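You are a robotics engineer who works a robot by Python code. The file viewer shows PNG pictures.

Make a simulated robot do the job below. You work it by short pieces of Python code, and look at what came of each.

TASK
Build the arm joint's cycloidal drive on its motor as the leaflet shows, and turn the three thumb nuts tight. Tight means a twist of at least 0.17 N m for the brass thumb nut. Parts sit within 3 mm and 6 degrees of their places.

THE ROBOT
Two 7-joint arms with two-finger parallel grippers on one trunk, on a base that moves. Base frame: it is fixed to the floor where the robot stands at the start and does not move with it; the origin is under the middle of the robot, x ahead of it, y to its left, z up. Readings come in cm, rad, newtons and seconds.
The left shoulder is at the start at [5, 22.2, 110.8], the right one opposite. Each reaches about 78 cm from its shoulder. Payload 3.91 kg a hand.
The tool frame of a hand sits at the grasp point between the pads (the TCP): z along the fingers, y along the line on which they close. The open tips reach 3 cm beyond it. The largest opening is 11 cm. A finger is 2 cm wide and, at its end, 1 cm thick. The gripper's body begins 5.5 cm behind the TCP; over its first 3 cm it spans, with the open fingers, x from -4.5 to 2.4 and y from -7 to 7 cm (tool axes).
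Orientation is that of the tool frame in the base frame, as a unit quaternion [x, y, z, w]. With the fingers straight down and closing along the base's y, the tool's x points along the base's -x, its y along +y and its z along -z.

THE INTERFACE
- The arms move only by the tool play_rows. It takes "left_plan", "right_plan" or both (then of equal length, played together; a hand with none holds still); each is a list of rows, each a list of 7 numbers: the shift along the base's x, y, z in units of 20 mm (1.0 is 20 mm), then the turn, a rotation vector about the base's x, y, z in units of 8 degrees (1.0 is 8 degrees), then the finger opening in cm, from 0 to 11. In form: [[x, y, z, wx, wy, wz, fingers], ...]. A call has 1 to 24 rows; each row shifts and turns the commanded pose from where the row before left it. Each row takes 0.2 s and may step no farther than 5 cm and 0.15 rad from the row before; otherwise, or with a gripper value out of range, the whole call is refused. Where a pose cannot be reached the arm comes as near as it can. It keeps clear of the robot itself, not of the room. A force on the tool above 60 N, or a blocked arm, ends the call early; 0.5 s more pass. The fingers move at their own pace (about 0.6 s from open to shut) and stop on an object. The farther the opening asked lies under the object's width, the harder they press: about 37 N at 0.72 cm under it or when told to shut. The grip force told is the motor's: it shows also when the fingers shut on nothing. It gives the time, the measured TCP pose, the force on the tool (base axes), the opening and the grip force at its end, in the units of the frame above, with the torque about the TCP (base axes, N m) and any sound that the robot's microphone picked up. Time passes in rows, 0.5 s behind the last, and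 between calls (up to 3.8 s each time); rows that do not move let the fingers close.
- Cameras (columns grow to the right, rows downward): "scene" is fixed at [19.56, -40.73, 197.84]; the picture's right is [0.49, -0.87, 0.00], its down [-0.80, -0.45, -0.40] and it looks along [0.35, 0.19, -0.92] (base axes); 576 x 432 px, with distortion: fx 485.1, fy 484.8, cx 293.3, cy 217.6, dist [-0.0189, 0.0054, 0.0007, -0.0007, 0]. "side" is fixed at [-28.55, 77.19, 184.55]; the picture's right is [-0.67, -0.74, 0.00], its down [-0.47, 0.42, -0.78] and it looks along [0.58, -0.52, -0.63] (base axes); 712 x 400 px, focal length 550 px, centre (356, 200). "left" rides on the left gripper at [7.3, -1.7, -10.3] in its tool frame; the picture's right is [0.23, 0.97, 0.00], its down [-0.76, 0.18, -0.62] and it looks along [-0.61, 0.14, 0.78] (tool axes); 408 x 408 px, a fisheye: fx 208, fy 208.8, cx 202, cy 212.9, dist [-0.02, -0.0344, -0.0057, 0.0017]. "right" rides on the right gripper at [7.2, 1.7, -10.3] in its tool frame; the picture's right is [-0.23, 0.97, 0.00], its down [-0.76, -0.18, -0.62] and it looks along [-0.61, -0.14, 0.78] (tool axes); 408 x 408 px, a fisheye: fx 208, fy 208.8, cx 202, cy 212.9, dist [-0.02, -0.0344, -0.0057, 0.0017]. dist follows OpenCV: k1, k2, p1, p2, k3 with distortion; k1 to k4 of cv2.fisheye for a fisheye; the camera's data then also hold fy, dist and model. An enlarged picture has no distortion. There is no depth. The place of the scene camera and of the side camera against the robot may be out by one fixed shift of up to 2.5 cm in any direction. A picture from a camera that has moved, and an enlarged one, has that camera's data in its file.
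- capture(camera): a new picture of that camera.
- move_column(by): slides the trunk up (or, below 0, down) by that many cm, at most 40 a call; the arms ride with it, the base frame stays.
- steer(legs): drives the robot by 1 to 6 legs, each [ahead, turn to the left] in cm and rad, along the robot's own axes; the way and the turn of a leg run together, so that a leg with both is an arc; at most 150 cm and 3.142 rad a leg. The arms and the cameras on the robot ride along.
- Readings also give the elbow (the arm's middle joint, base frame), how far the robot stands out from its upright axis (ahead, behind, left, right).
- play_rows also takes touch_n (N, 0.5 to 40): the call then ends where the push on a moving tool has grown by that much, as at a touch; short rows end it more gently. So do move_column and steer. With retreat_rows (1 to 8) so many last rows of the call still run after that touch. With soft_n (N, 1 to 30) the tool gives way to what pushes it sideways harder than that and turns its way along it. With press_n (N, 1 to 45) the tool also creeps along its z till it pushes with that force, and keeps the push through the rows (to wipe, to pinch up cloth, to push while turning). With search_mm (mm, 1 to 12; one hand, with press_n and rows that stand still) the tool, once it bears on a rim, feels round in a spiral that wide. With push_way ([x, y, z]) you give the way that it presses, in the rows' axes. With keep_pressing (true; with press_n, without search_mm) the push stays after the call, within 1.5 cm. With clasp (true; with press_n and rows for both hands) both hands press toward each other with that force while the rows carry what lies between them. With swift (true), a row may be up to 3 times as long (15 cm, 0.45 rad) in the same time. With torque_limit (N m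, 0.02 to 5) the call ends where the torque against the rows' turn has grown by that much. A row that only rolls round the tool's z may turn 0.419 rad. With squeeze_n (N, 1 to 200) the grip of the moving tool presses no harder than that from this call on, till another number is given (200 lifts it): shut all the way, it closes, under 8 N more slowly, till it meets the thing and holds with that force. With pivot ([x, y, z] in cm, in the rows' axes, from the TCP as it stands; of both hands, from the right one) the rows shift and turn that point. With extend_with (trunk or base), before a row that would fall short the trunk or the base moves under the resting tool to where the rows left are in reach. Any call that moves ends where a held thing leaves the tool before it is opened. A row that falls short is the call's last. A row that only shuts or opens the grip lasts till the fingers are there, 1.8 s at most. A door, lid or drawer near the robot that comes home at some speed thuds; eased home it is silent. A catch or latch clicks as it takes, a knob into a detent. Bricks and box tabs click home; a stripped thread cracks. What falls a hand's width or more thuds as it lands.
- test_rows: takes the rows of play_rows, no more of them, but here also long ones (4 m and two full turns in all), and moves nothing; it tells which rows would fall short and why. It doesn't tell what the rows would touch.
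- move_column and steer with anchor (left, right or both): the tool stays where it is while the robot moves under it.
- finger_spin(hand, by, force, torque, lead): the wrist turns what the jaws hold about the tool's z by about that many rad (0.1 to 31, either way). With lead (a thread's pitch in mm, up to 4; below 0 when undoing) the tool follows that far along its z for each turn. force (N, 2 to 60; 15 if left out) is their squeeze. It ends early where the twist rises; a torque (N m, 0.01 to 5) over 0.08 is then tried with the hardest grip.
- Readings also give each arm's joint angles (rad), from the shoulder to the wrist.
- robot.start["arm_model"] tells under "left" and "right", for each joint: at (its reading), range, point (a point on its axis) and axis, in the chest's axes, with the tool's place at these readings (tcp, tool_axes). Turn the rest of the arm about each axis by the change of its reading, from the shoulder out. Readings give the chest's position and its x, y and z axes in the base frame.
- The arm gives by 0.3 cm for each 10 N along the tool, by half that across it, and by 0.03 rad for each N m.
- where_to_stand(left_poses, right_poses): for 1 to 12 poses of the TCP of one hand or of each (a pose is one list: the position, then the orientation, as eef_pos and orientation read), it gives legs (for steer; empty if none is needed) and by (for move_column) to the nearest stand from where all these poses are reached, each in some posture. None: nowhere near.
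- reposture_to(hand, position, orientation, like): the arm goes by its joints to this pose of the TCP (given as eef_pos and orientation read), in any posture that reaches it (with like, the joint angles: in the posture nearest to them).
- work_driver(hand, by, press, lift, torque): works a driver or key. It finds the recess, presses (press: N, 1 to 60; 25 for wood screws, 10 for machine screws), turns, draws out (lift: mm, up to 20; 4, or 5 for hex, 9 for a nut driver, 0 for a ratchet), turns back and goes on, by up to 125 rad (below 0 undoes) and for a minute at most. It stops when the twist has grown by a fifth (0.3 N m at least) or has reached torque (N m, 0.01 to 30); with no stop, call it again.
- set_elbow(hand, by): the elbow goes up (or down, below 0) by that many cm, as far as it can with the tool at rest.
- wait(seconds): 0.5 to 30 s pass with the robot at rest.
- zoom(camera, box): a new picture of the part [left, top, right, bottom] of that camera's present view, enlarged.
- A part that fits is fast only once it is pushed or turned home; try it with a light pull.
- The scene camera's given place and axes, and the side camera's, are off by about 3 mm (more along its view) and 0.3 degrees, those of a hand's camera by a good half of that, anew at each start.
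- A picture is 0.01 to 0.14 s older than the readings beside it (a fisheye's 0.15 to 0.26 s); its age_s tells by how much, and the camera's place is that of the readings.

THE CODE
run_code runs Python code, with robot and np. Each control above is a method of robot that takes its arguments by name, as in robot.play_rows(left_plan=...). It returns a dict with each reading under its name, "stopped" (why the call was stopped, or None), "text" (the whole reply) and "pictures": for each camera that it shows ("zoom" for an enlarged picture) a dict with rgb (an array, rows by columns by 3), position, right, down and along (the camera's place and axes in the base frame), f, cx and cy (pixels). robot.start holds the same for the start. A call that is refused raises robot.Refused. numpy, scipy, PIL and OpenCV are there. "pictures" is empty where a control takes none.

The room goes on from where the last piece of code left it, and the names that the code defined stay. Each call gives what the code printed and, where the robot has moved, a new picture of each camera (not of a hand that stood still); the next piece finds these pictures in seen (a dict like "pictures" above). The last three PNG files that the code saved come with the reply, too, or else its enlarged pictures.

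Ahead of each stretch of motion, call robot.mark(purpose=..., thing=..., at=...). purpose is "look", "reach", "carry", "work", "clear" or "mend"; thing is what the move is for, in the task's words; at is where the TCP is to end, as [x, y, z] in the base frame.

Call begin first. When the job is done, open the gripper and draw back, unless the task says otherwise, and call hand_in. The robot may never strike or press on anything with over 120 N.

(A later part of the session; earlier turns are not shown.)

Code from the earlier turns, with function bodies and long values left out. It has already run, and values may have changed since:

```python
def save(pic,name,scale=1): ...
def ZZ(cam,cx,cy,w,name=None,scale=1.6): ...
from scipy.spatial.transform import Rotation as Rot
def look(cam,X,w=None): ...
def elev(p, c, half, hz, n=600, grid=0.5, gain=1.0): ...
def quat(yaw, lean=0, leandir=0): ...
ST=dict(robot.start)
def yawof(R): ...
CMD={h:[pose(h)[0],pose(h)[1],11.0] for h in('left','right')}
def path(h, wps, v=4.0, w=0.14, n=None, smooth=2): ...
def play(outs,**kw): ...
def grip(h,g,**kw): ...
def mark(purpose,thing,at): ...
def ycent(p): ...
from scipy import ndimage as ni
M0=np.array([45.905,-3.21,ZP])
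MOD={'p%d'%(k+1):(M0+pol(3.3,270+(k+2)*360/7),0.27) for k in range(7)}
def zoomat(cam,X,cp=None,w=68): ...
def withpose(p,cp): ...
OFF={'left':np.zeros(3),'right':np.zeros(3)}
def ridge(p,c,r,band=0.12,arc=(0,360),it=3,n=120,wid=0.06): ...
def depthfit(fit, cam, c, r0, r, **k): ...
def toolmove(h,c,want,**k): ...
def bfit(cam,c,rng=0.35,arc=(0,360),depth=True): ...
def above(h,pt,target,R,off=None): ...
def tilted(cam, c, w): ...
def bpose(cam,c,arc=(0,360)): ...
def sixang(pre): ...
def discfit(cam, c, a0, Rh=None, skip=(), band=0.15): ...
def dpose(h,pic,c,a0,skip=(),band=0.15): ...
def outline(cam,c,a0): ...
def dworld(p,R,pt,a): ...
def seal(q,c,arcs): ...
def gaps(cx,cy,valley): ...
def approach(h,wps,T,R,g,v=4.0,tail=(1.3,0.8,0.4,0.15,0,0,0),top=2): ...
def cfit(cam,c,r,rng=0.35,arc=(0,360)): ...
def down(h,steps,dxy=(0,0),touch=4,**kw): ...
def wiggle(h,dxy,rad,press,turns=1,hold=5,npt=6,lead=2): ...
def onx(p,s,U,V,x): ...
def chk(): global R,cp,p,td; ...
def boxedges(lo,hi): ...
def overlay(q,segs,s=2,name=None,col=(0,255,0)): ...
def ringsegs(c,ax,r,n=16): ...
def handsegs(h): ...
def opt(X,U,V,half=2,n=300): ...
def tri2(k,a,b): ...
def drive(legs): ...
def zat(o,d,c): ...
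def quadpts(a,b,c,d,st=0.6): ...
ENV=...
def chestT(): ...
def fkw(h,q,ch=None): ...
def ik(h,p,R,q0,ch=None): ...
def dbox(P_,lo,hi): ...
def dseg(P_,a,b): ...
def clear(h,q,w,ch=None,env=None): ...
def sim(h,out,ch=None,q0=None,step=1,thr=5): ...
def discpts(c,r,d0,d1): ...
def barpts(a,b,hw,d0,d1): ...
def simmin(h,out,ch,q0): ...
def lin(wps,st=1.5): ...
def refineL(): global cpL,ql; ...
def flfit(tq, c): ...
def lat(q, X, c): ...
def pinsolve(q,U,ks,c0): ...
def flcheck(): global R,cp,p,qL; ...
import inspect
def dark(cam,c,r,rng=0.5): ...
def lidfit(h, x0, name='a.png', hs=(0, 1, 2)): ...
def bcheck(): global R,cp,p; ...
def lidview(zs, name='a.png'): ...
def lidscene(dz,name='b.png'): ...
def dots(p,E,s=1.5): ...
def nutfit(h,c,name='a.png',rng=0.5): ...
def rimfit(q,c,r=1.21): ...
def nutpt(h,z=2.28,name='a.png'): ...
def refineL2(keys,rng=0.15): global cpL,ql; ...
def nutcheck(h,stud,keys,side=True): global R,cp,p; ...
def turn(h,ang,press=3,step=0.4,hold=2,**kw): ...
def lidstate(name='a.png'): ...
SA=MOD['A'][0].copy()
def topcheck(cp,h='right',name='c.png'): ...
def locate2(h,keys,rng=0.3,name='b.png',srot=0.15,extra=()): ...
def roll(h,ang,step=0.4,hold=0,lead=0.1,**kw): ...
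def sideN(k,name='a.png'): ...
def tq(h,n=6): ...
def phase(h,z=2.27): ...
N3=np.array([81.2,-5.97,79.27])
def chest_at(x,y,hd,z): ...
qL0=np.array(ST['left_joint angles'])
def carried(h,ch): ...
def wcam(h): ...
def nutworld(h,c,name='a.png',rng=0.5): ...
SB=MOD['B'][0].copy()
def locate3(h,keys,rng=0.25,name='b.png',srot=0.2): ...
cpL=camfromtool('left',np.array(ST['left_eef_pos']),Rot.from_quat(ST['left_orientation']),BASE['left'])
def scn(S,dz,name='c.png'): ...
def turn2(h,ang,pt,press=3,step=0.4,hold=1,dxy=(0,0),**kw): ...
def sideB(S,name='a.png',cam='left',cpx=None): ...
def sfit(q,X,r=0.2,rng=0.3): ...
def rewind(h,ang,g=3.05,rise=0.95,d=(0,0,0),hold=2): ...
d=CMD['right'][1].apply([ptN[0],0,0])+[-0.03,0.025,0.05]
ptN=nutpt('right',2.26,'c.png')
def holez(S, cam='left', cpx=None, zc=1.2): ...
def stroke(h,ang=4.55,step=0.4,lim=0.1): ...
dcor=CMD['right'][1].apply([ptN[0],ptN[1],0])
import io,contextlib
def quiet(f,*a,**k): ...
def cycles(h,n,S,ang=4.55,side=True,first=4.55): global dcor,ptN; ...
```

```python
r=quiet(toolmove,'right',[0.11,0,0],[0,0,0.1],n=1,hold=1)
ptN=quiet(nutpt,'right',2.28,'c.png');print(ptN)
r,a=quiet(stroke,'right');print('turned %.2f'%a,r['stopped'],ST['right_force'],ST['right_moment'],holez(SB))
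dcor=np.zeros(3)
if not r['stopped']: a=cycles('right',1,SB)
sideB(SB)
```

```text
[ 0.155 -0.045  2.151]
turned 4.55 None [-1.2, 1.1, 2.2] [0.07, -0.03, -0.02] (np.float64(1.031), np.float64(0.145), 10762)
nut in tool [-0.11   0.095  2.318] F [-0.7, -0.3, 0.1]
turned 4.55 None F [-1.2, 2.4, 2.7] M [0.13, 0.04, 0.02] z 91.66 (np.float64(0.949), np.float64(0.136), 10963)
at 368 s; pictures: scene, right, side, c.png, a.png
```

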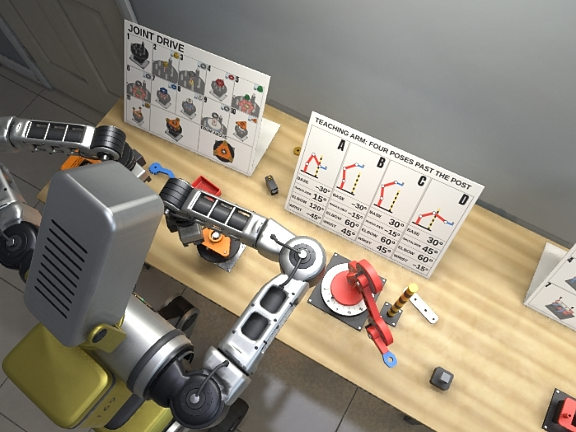

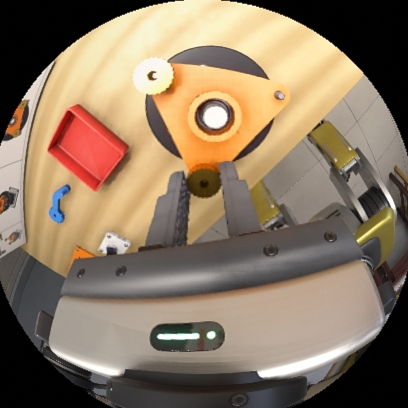

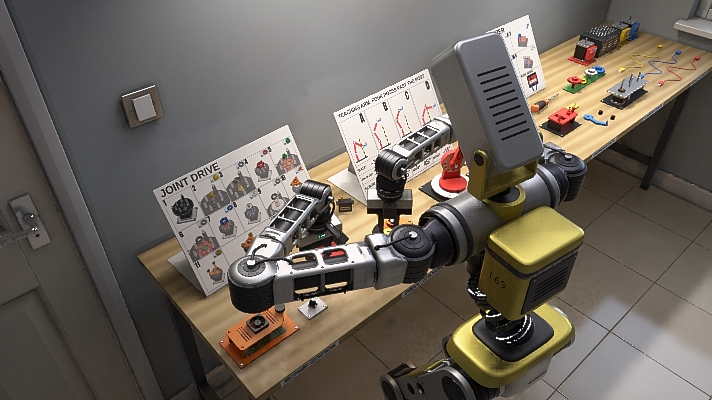

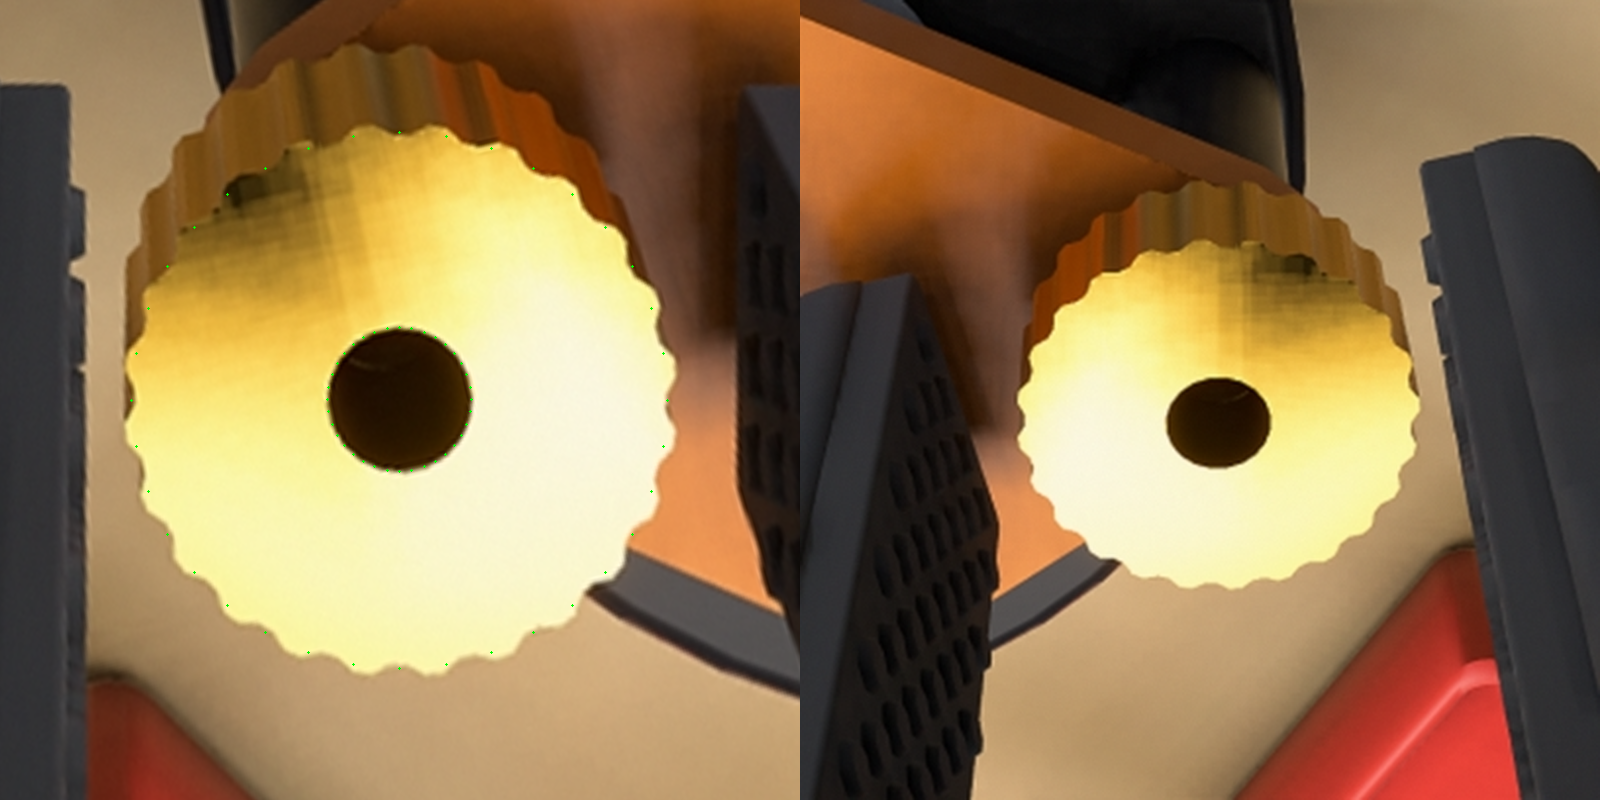

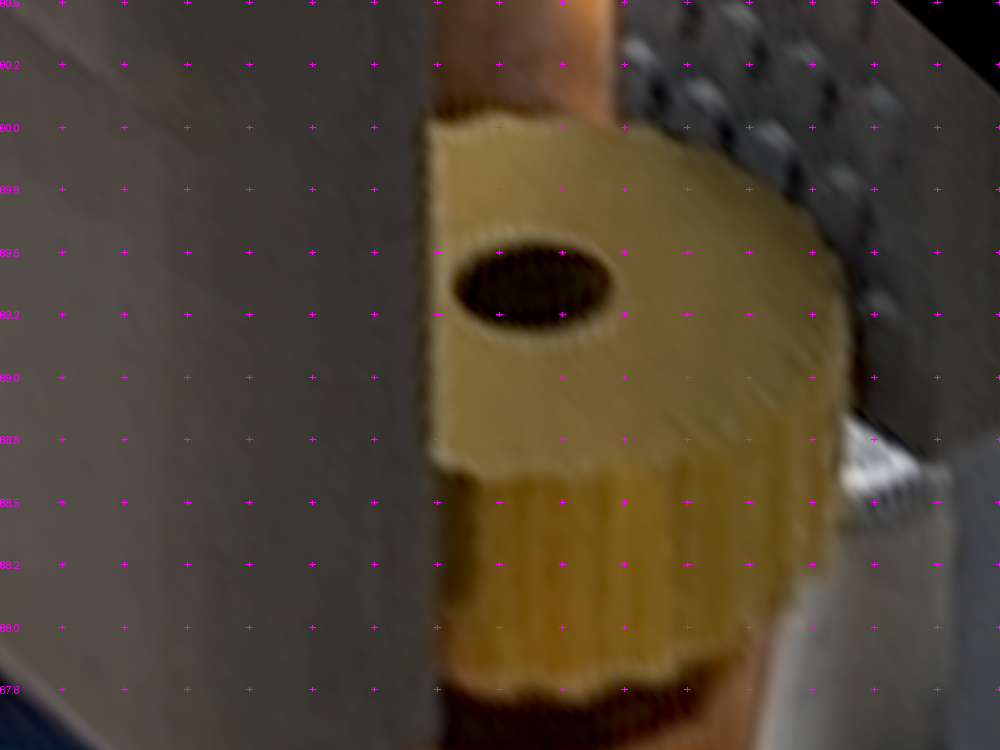

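```python
r=quiet(rewind,'right',4.55,d=0.35*dcor)
ptN=quiet(nutpt,'right',2.28,'c.png');print(ptN)
if np.hypot(*ptN[:2])<0.18:
    grip('right',0,squeeze_n=200)
    r,a=roll('right',4.6,0.2,torque_limit=0.25);print(holez(SB))
sideB(SB)
```

```text
[ 0.025 -0.02   2.133]
right t=372.6 pos [43.63  0.89 91.61] err [ 0.06   0.013 -0.28 ] yaw 36.7 rerr [0.73 0.36 0.47] F [0.2, -0.5, 0.6] M [-0.02, 0.0, -0.01] w 2.35 36.8 
   q [1.559, 0.04, -1.559, 1.833, -1.574, 1.573, -2.131] elb [44.08, -28.15, 110.2] chest [12.45, -2.07, 110.6]
stopped: None ["right joints allow a turn about the tool's z of: [5.061, -0.873]", 'stops so far: 1']
right t=379.5 pos [43.6   0.94 91.57] err [ 0.03   0.063 -0.247] yaw 169.8 rerr [-0.47  0.08 37.09] F [0.2, -0.7, 0.7] M [-0.07, -0.01, -0.17] w 2.35 36.9 
   q [1.553, 0.028, -1.557, 1.826, -1.585, 1.595, 1.833] elb [43.67, -28.22, 110.06] chest [12.45, -2.07, 110.61]
stopped: stopped in row 21 (right hand): the torque grew by the amount asked; the commanded pose is now the measured one ["right joints allow a turn about the tool's z of: [1.047, -4.712]", 'stops so far: 1', 'stopped in row 21 (right hand): the torque grew by the amount asked; the commanded pose is now the measured one']
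turned 3.96
(np.float64(1.402), np.float64(0.725), 3626)
at 380 s; pictures: scene, right, side, c.png, a.png
```

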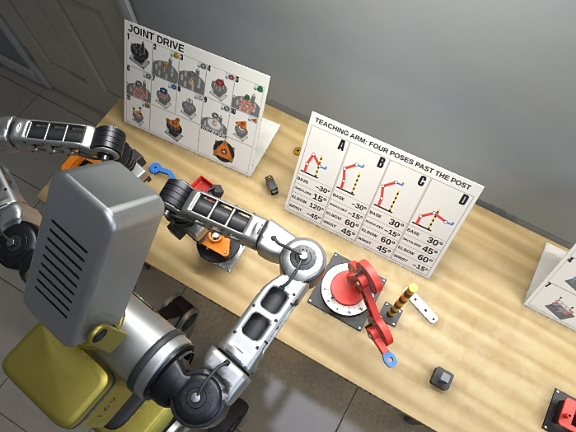

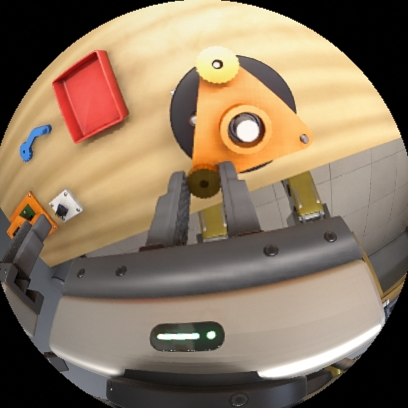

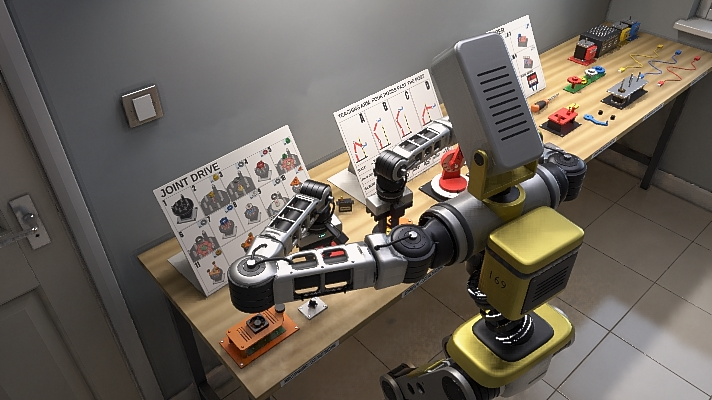

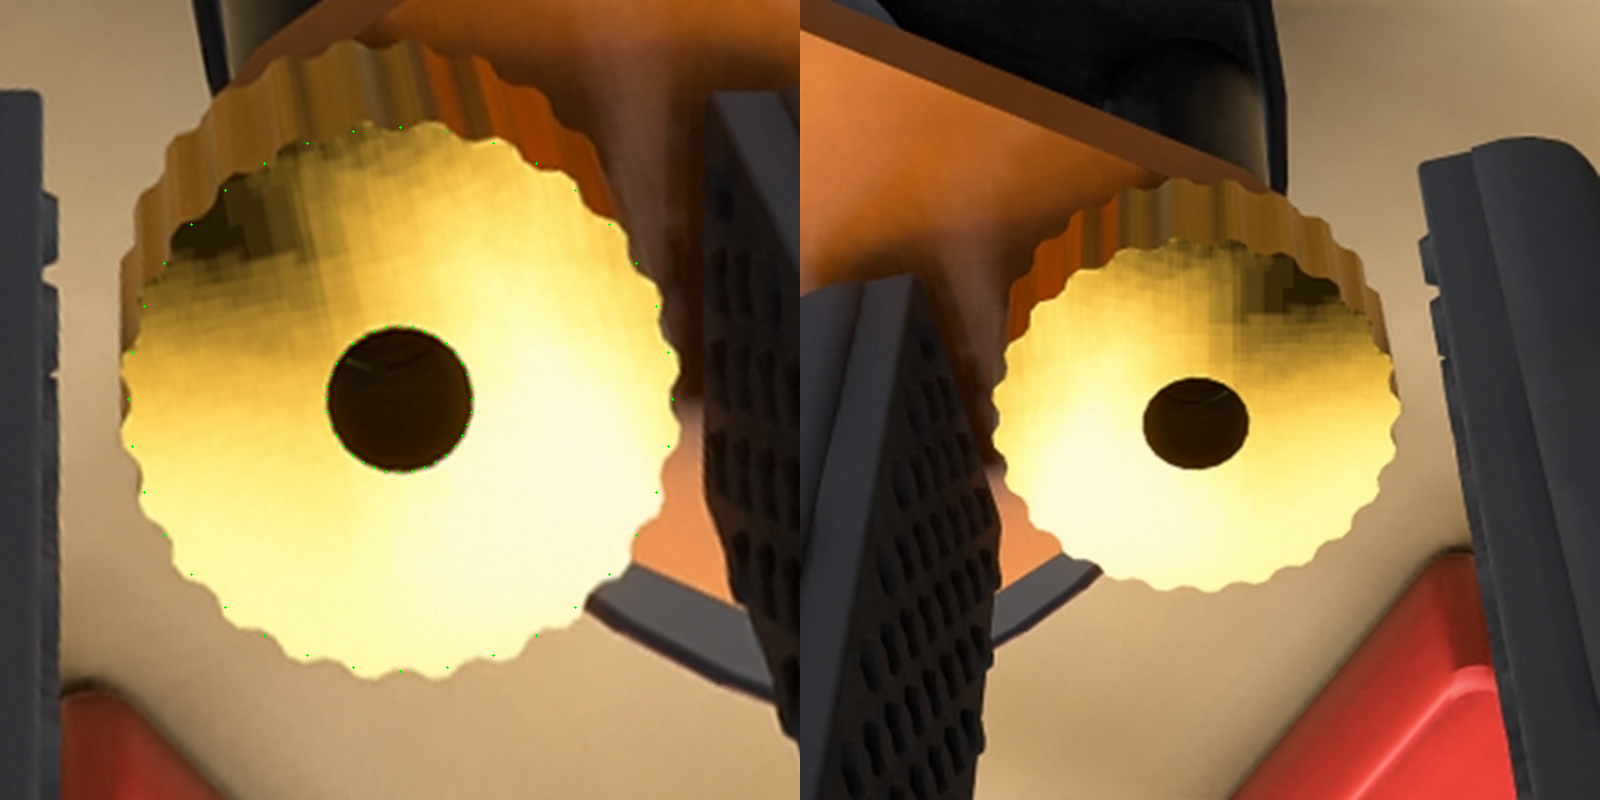

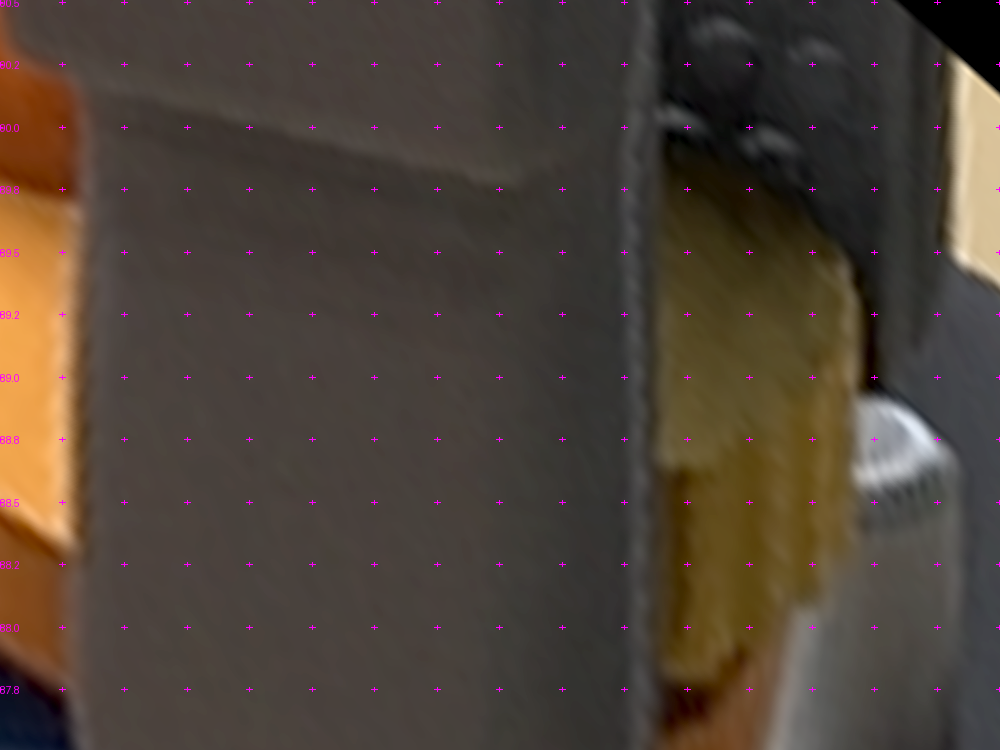

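```python
m=tq('right',2)
r,a=roll('right',0.7,0.035,torque_limit=0.25-min(0,ST['right_moment'][2]))
```

```text
mean moment [-0.045  0.04  -0.075] [0.045 0.04  0.025]
right t=386.3 pos [43.6   0.93 91.58] err [ 0.03   0.053 -0.236] yaw 139.4 rerr [ 0.1   0.21 10.19] F [-0.4, 0.9, -0.3] M [0.03, -0.04, -0.09] w 2.36 37.4 
   q [1.548, 0.033, -1.552, 1.829, -1.585, 1.593, 2.365] elb [43.69, -28.19, 110.04] chest [12.45, -2.06, 110.6]
stopped: stopped in row 17 (right hand): the torque grew by the amount asked; the commanded pose is now the measured one ["right joints allow a turn about the tool's z of: [0.524, -5.236]", 'stops so far: 1', 'stopped in row 17 (right hand): the torque grew by the amount asked; the commanded pose is now the measured one']
turned 0.54
at 386 s; pictures: scene, right, side
```

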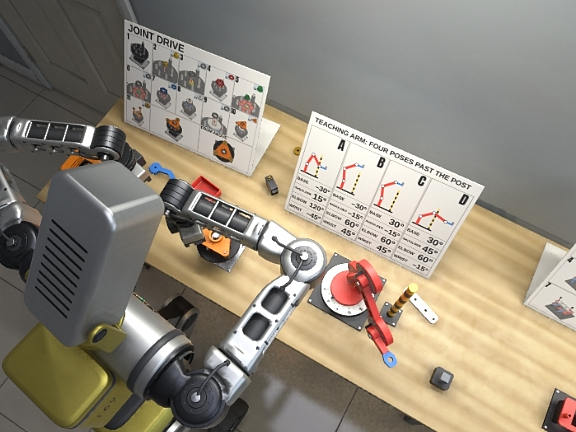

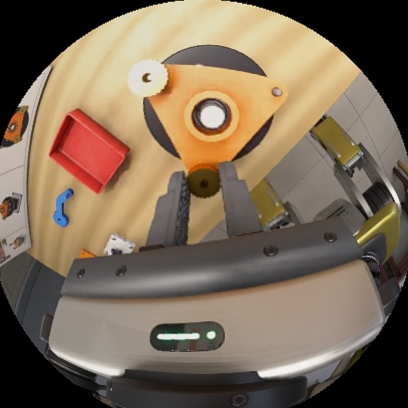

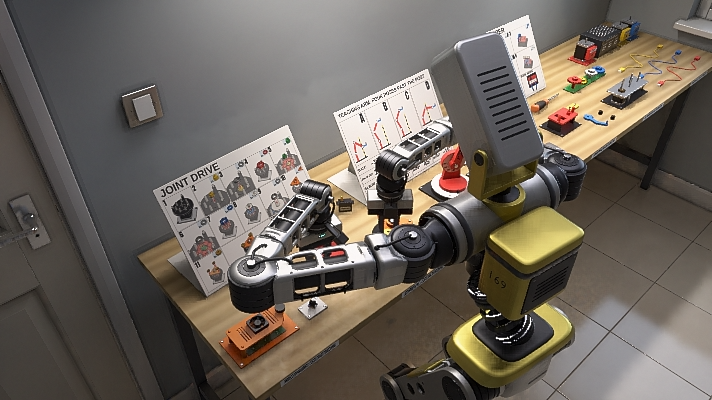

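```python
s2=ZZ('side',470,300,300,'a.png',2)
l=ZZ('left',200,60,260,'b.png',3)
s1=ZZ('scene',170,330,260,'c.png',2)
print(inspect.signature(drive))
ch0=chestT();qL0=np.array(ST['left_joint angles'])
for (x,y,hd,z) in [(12.9,-2.24,-30,110.6),(12.9,-2.24,-34,110.6),(12.9,-2.24,-38,110.6),(13.9,-2.6,-32,110.6)]:
    ch=chest_at(x,y,hd,z);p,R=carried('left',ch);print(p,yawof(R));p[2]=94
    G=N3+[0,0,2.25]
    o=lin([(p,R),([60,-2,93],quat(0)),([68,-4.3,88],quat(0)),([79.5,-5.0,86],quat(0)),(G+[0,0,2.2],quat(0)),(G,quat(0))])
    q,e,w=simmin('left',o,ch,qL0);sh=fkw('left',q,ch)[2]
    T=MOD['C'][0]+[0,0,3.3];o2=lin([(G,quat(0)),([68,-4.3,88],quat(0)),([60,-2,95],quat(0)),(T+[0,0,2],quat(100)),(T,quat(100))]);q2,e2,w2=simmin('left',o2,ch,q)
    print((x,y,hd,z),'e',e,w,q.round(2),'elb',sh[3].round(0),e2,q2.round(2),w2)
```

```text
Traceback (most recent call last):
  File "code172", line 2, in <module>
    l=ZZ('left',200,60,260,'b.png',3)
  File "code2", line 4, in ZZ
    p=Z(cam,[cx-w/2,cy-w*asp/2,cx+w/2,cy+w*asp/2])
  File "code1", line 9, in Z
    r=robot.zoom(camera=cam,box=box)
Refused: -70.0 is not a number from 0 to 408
at 386 s; pictures: a.png
```

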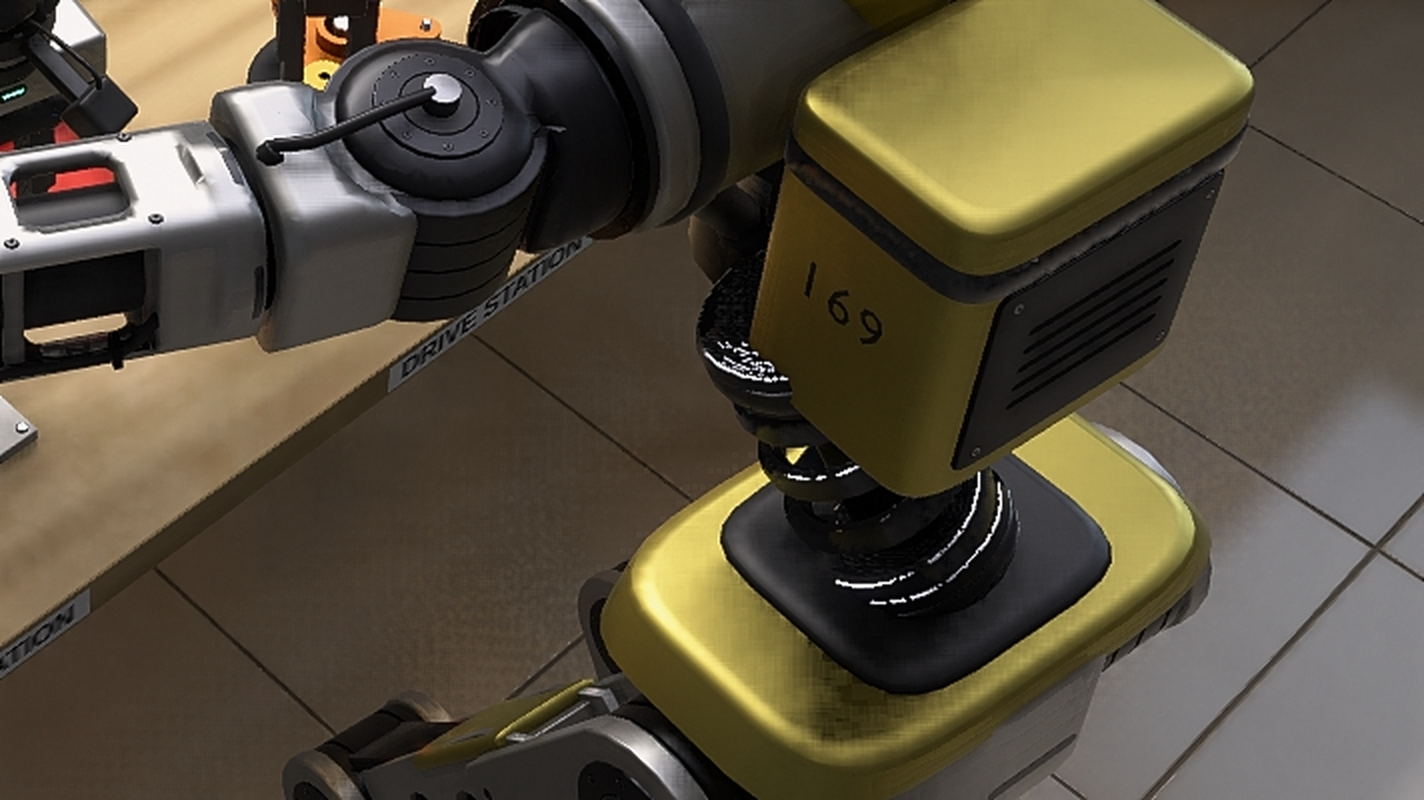

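```python
l=ZZ('left',200,130,260,'b.png',2.5)
s1=ZZ('scene',170,330,260,'c.png',1.8)
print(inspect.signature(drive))
ch0=chestT();qL0=np.array(ST['left_joint angles'])
for (x,y,hd,z) in [(12.9,-2.24,-30,110.6),(12.9,-2.24,-34,110.6),(12.9,-2.24,-38,110.6),(13.9,-2.6,-32,110.6)]:
    ch=chest_at(x,y,hd,z);p,R=carried('left',ch);print(p,yawof(R));p[2]=94
    G=N3+[0,0,2.25]
    o=lin([(p,R),([60,-2,93],quat(0)),([68,-4.3,88],quat(0)),([79.5,-5.0,86],quat(0)),(G+[0,0,2.2],quat(0)),(G,quat(0))])
    q,e,w=simmin('left',o,ch,qL0);sh=fkw('left',q,ch)[2]
    T=MOD['C'][0]+[0,0,3.3];o2=lin([(G,quat(0)),([68,-4.3,88],quat(0)),([60,-2,95],quat(0)),(T+[0,0,2],quat(100)),(T,quat(100))]);q2,e2,w2=simmin('left',o2,ch,q)
    print((x,y,hd,z),'e',e,w,q.round(2),'elb',sh[3].round(0),e2,q2.round(2),w2)
```

```text
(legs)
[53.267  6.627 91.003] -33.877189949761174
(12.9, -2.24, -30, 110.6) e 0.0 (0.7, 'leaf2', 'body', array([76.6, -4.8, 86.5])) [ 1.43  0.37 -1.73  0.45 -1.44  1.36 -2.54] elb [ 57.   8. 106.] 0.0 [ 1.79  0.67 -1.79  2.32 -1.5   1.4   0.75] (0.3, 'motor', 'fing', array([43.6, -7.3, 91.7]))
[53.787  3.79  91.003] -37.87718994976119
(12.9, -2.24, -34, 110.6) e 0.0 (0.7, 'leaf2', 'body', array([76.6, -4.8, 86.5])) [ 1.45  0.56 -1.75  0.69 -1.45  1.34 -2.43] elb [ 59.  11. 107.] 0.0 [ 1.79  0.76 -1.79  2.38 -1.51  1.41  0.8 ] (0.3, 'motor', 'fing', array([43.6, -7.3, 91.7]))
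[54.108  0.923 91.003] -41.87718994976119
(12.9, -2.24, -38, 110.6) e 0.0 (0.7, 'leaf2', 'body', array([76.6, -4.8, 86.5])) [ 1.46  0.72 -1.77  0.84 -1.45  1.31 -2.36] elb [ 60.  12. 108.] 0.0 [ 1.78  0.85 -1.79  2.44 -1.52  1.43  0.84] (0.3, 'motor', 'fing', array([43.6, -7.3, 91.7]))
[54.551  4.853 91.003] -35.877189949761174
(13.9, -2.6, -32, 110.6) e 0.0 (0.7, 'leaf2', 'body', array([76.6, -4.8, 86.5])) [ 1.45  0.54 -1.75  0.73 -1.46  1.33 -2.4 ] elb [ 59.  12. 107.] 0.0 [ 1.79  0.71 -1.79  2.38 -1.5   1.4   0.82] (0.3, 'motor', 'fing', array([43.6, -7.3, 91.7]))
at 386 s; pictures: b.png, c.png
```

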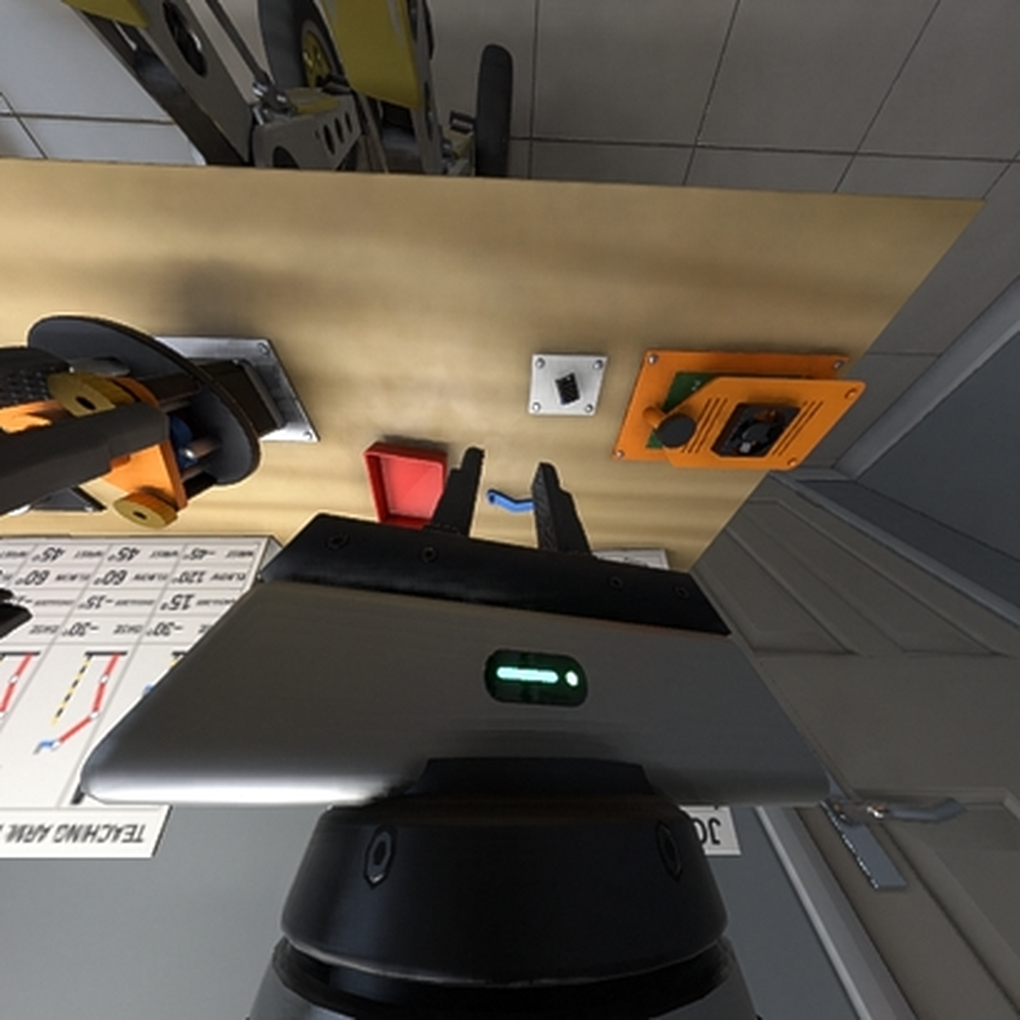

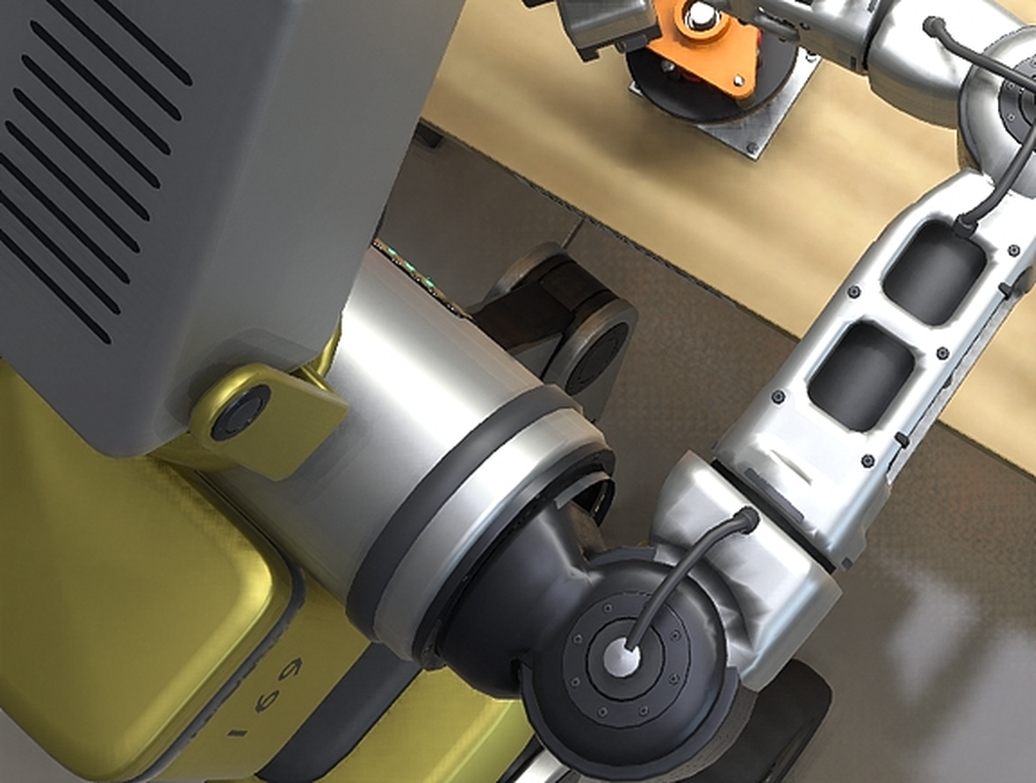

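```python
pR=CMD['right'][0].copy();R0=CMD['right'][1];y0=yawof(R0);print(y0)
o=[[pR,R0,3.1],[pR+[0,0,0.7],R0,3.1]];sv=CMD['right'];CMD['right']=o[-1]
PK=np.array([43,-20,94.]);w=path('right',[(pR+[0,0,2.4],R0,3.1),(PK+[0,6,0.3],R0,3.3),(PK,R0,3.3)],n=11);CMD['right']=sv
back=np.radians(200);wt=np.array([.3,.8,1,1,1,1,1,1,1,.8,.3]);A=np.cumsum(wt)/wt.sum()*back
o+=[[p_,R0*Rot.from_rotvec([0,0,-a]),g] for (p_,_,g),a in zip(w,A)]
q=sim('right',o,step=3,thr=8)
mark('clear','thumb nut 2',PK)
try: r=play({'right':o})
except robot.Refused as e: print('refused',e)
```

```text
138.4672448147691
0 [43.6  0.9 91.8] yaw 138 e 0.0 elb [ 44. -28. 110.] q7 2.38 {'teach': (7.3, 'elb'), 'motor': (0.4, 'fing')}
3 [43.5 -1.2 94.1] yaw 162 e 0.0 elb [ 44. -30. 111.] q7 1.95 {'teach': (6.7, 'elb'), 'motor': (2.7, 'fing')}
6 [43.2 -8.1 94.3] yaw -132 e 0.0 elb [ 42. -37. 111.] q7 0.75 {'teach': (4.6, 'elb'), 'motor': (2.9, 'fing')}
9 [ 43.  -15.2  94.2] yaw -67 e 0.0 elb [ 38. -43. 110.] q7 -0.52 {'teach': (6.9, 'elb'), 'motor': (6.6, 'fing')}
12 [ 43. -20.  94.] yaw -22 e 0.0 elb [ 34. -47. 110.] q7 -1.45 {}
refused row 4 steps farther than a row can; nothing moved
at 386 s; pictures: scene, side
```

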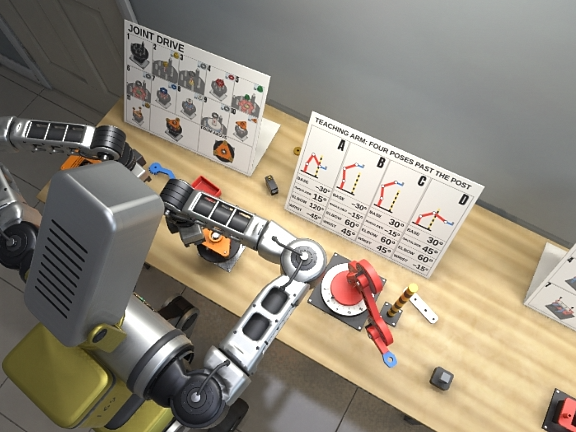

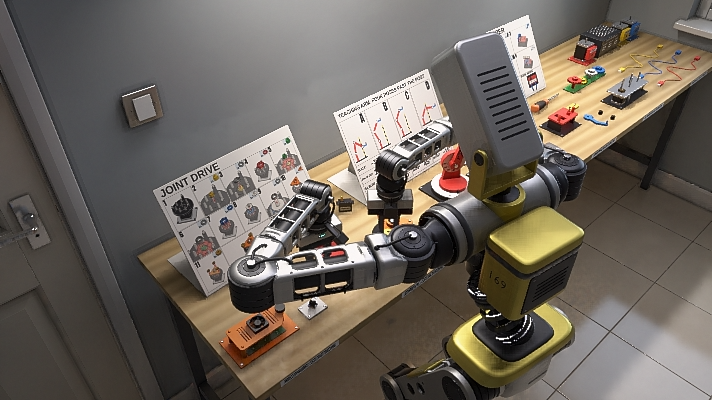

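```python
o=[[pR,R0,3.1],[pR+[0,0,0.7],R0,3.1]];sv=CMD['right'];CMD['right']=o[-1]
w=path('right',[(pR+[0,0,2.4],R0,3.1),(PK+[0,6,0.5],R0,3.3),(PK,R0,3.3)],n=11);CMD['right']=sv
wt=np.array([.5,1,1,1,1,1,1,1,1,.8,.4]);A=np.cumsum(wt)*0.14
o+=[[p_,R0*Rot.from_rotvec([0,0,-a]),g] for (p_,_,g),a in zip(w,A)]
mark('clear','thumb nut 2',PK)
r=play({'right':o})
ch0=chestT()
for hd in(-8,-15,-22,-28,-33):
    ch=chest_at(12.9,-2.24,hd,110.6)
    print(hd,[{k:v for k,v in clear(h,np.array(ST[h+'_joint angles']),3.3,ch).items() if v[0]<7} for h in('left','right')])
qs=look('scene',M0+[0,0,1],60);save(qs,'a.png',2)
```

```text
right t=389.7 pos [ 43.04 -20.27  93.78] err [ 0.04 -0.27 -0.22] yaw -142.3 rerr [-0.25  0.04  1.43] F [-0.4, -0.1, -0.4] M [-0.01, 0.01, 0.0] w 3.24 0.0 
   q [1.527, 0.78, -1.44, 2.238, -1.532, 1.674, 0.66] elb [33.7, -47.34, 109.71] chest [12.45, -2.05, 110.6]
stopped: None ["right joints allow a turn about the tool's z of: [2.269, -3.665]", 'stops so far: 1']
-8 [{}, {}]
-15 [{}, {}]
-22 [{}, {}]
-28 [{'motor': (5.7, 'fing')}, {}]
-33 [{'motor': (4.1, 'fing')}, {}]
at 390 s; pictures: scene, right, side, a.png
```

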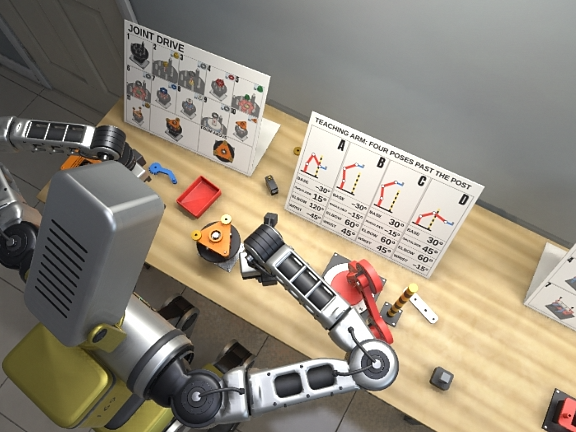

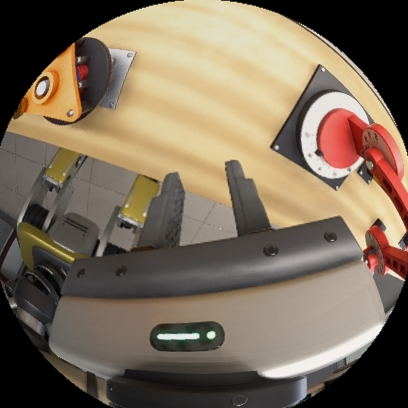

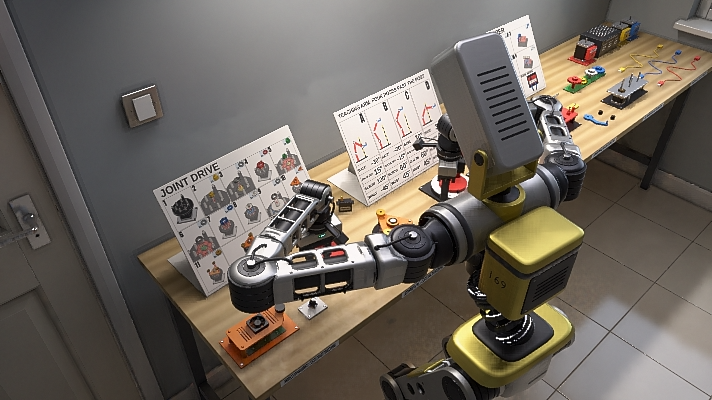

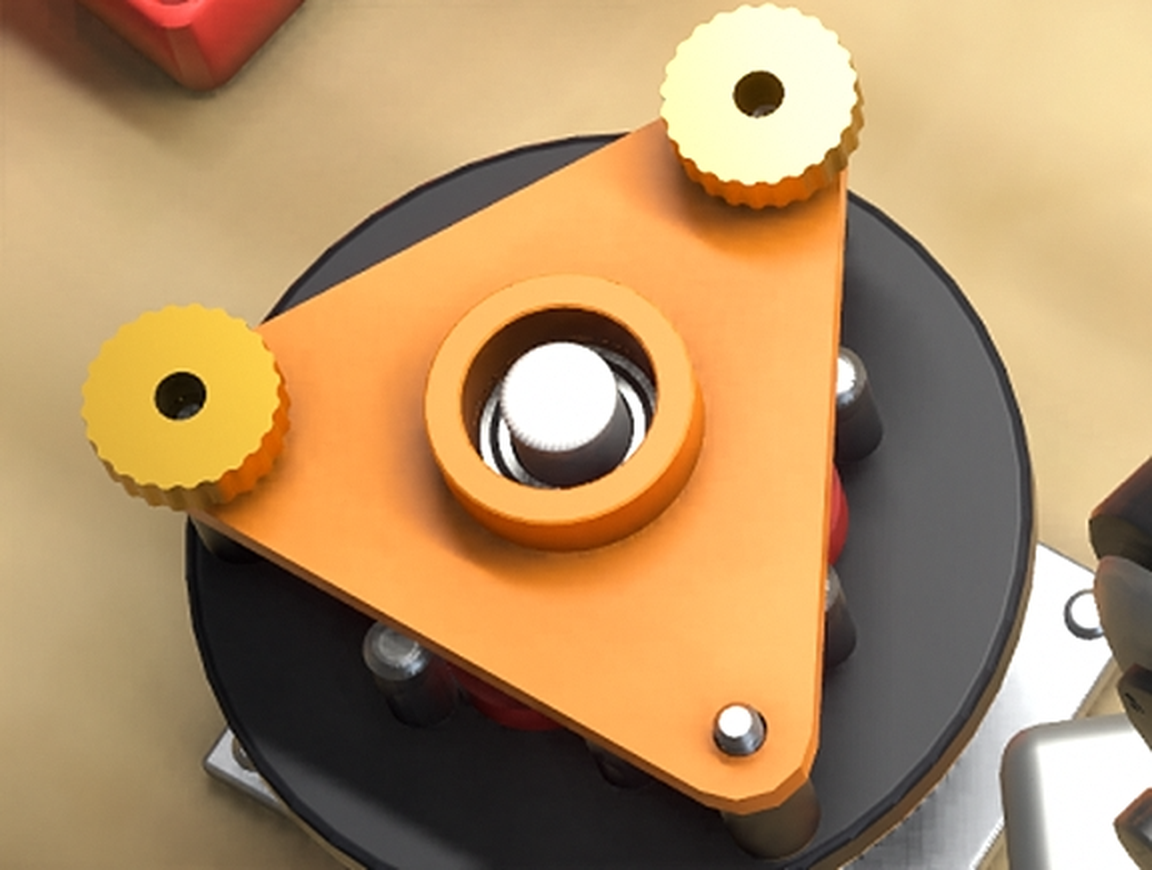

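```python
sb=np.array([-0.018,0.027,0.07])
for k,S in(('NA',SA),('NB',SB)):
    qs=look('scene',S+[0,0,1],60);c=dark(qs,np.r_[S[:2],89.33+0.07],0.32,0.3);MOD[k]=(c[0]-sb,0.325);print(k,MOD[k][0]-S,c[1:])
mark('reach','thumb nut 3',[53.7,4.5,91])
r=drive([[0,-0.43]])
print(ST['robot x, y, heading'],chestT()[0],CMD['left'][0],yawof(CMD['left'][1]),CMD['right'][0]);print(r['text'][-400:] if r else '')
```

```text
NA [-0.046 -0.041  0.92 ] (0.3197, 1.0)
NB [-0.03  -0.043  0.92 ] (0.3228, 1.0)
None [12.33, -1.85, -0.56] [12.45, -2.07, 110.6] [[0.8459, -0.5334, 0.0], [0.5334, 0.8459, 0.0], [0.0, -0.0001, 1.0]]
left t=391.6 pos [53.67  4.81 91.17] err [0. 0. 0.] yaw -35.9 rerr [0. 0. 0.] F [0.4, 0.5, 0.0] M [0.02, -0.02, -0.01] w 3.29 0.0 
   q [1.735, 1.34, -1.766, 2.34, -1.576, 1.517, -2.21] elb [51.23, 33.84, 111.5] chest [12.45, -2.07, 110.6]
right t=391.6 pos [ 32.97 -31.06  93.68] err [0. 0. 0.] yaw -166.6 rerr [0. 0. 0.] F [-0.5, 0.4, 0.6] M [-0.01, -0.04, 0.03] w 3.24 0.0 
   q [1.525, 0.782, -1.44, 2.236, -1.531, 1.67, 0.656] elb [13.43, -52.0, 109.93] chest [12.45, -2.07, 110.6]
[12.33, -1.85, -0.56] [ 12.45  -2.07 110.6 ] [53.67  4.81 91.17] -35.89125870560473 [ 32.97 -31.06  93.68]
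width: 3.24
right_finger_force: 0.0
right_joint angles: [1.525, 0.782, -1.44, 2.236, -1.531, 1.67, 0.656]
right_elbow: [13.43, -52.0, 109.93]
trunk travel left (down, up): [-34.8, 13.5]
robot x, y, heading: [12.33, -1.85, -0.56]
stands out: [41.8, 29.3, 57.0, 48.0]
chest position: [12.45, -2.07, 110.6]
chest axes: [[0.8459, -0.5334, 0.0], [0.5334, 0.8459, 0.0], [0.0, -0.0001, 1.0]]
stops so far: 1
at 392 s; pictures: scene, right, left, side, 1072_zoom.png, 1073_zoom.png
```

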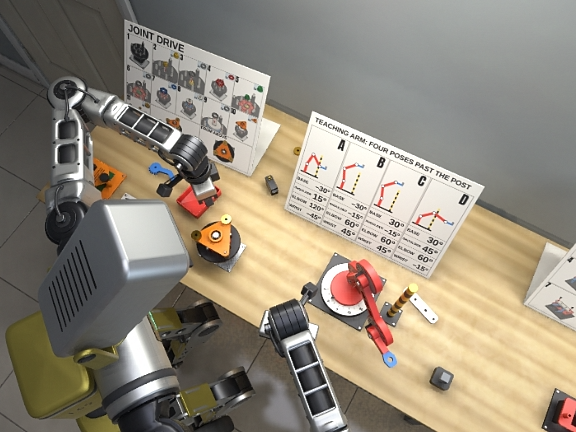

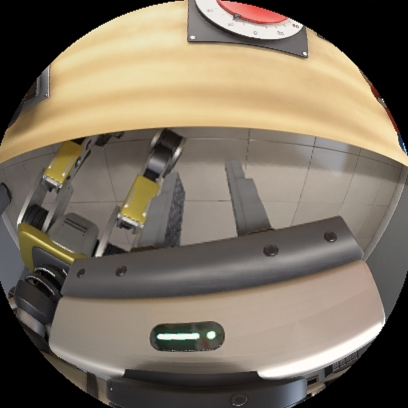

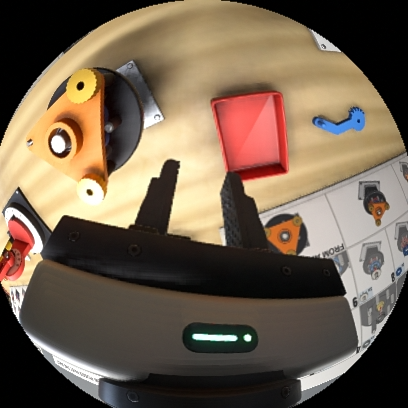

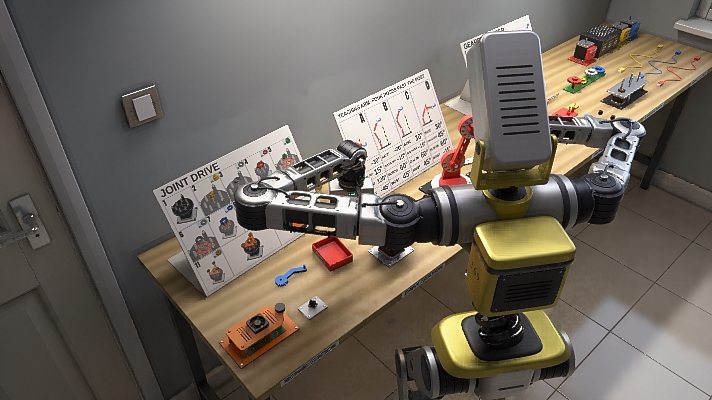

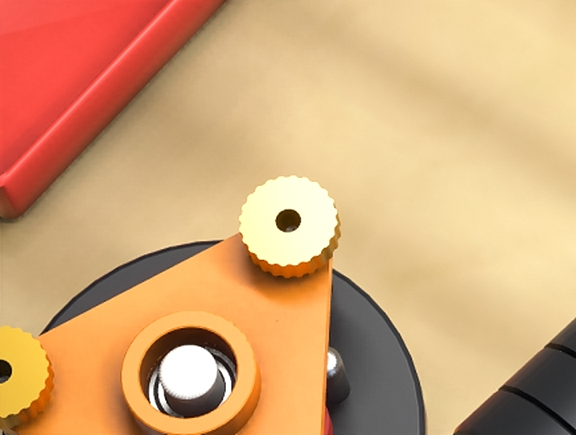

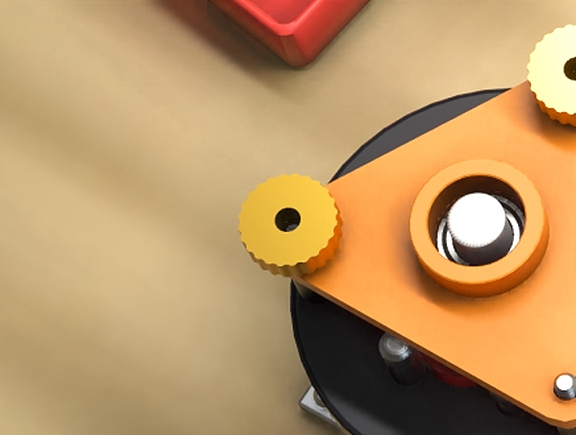

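```python
MOD['NA']=(np.r_[SA[:2]+[-0.02,-0.015],89.25],0.325);MOD['NB']=(np.r_[SB[:2]+[-0.012,-0.015],89.25],0.325)
OFF['left']=np.array([0.1,0.0,0.1])
cp,p,R=locate3('left',['NA','NB','C'],0.35)
a=look('scene',N3,110);save(a,'a.png',2)
b=look('side',N3+[-5,0,5],130);save(b,'c.png',2)
for k in('leaf1','leaf2'):
    E=ENV[k];m=(E[:,1]<4.5)&(E[:,1]>-14)
    for z0 in(78,83,88,93,98,103):
        mm=m&(np.abs(E[:,2]-z0)<1.0)
        if mm.any(): F=E[mm];F=F[np.argsort(np.abs(F[:,1]+4.5))[:3]];print(k,z0,F.round(1).tolist())
```

```text
locate rms 0.20 tool [53.687  4.675 90.915] cmd-true [-0.017  0.135  0.255] rot err [ 0.098 -0.102  0.158]
leaf1 78 [[67.9, 1.8, 77.9], [68.2, 1.8, 78.4], [68.5, 1.8, 79.0]]
leaf1 83 [[70.3, 1.9, 82.1], [70.6, 1.9, 82.7], [70.9, 2.0, 83.2]]
leaf1 88 [[73.3, 2.1, 87.4], [73.6, 2.1, 87.9], [73.9, 2.1, 88.5]]
leaf1 93 [[76.0, 2.2, 92.2], [76.3, 2.2, 92.7], [76.6, 2.3, 93.2]]
leaf1 98 [[79.0, 2.4, 97.4], [79.3, 2.4, 98.0], [79.6, 2.4, 98.5]]
leaf1 103 [[81.7, 2.5, 102.2], [82.0, 2.6, 102.7], [82.3, 2.6, 103.2]]
leaf2 78 [[64.7, -11.3, 79.0], [64.4, -11.3, 78.4], [64.1, -11.3, 77.9]]
leaf2 83 [[67.4, -11.2, 83.7], [67.1, -11.2, 83.2], [66.8, -11.2, 82.7]]
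leaf2 88 [[70.4, -11.1, 89.0], [70.1, -11.1, 88.5], [69.8, -11.1, 87.9]]
leaf2 93 [[73.1, -11.1, 93.7], [72.8, -11.1, 93.2], [72.5, -11.1, 92.7]]
leaf2 98 [[75.8, -11.0, 98.5], [75.5, -11.0, 98.0], [75.2, -11.0, 97.4]]
leaf2 103 [[78.8, -10.9, 103.8], [78.5, -10.9, 103.2], [78.2, -10.9, 102.7]]
at 392 s; pictures: b.png, a.png, c.png
```

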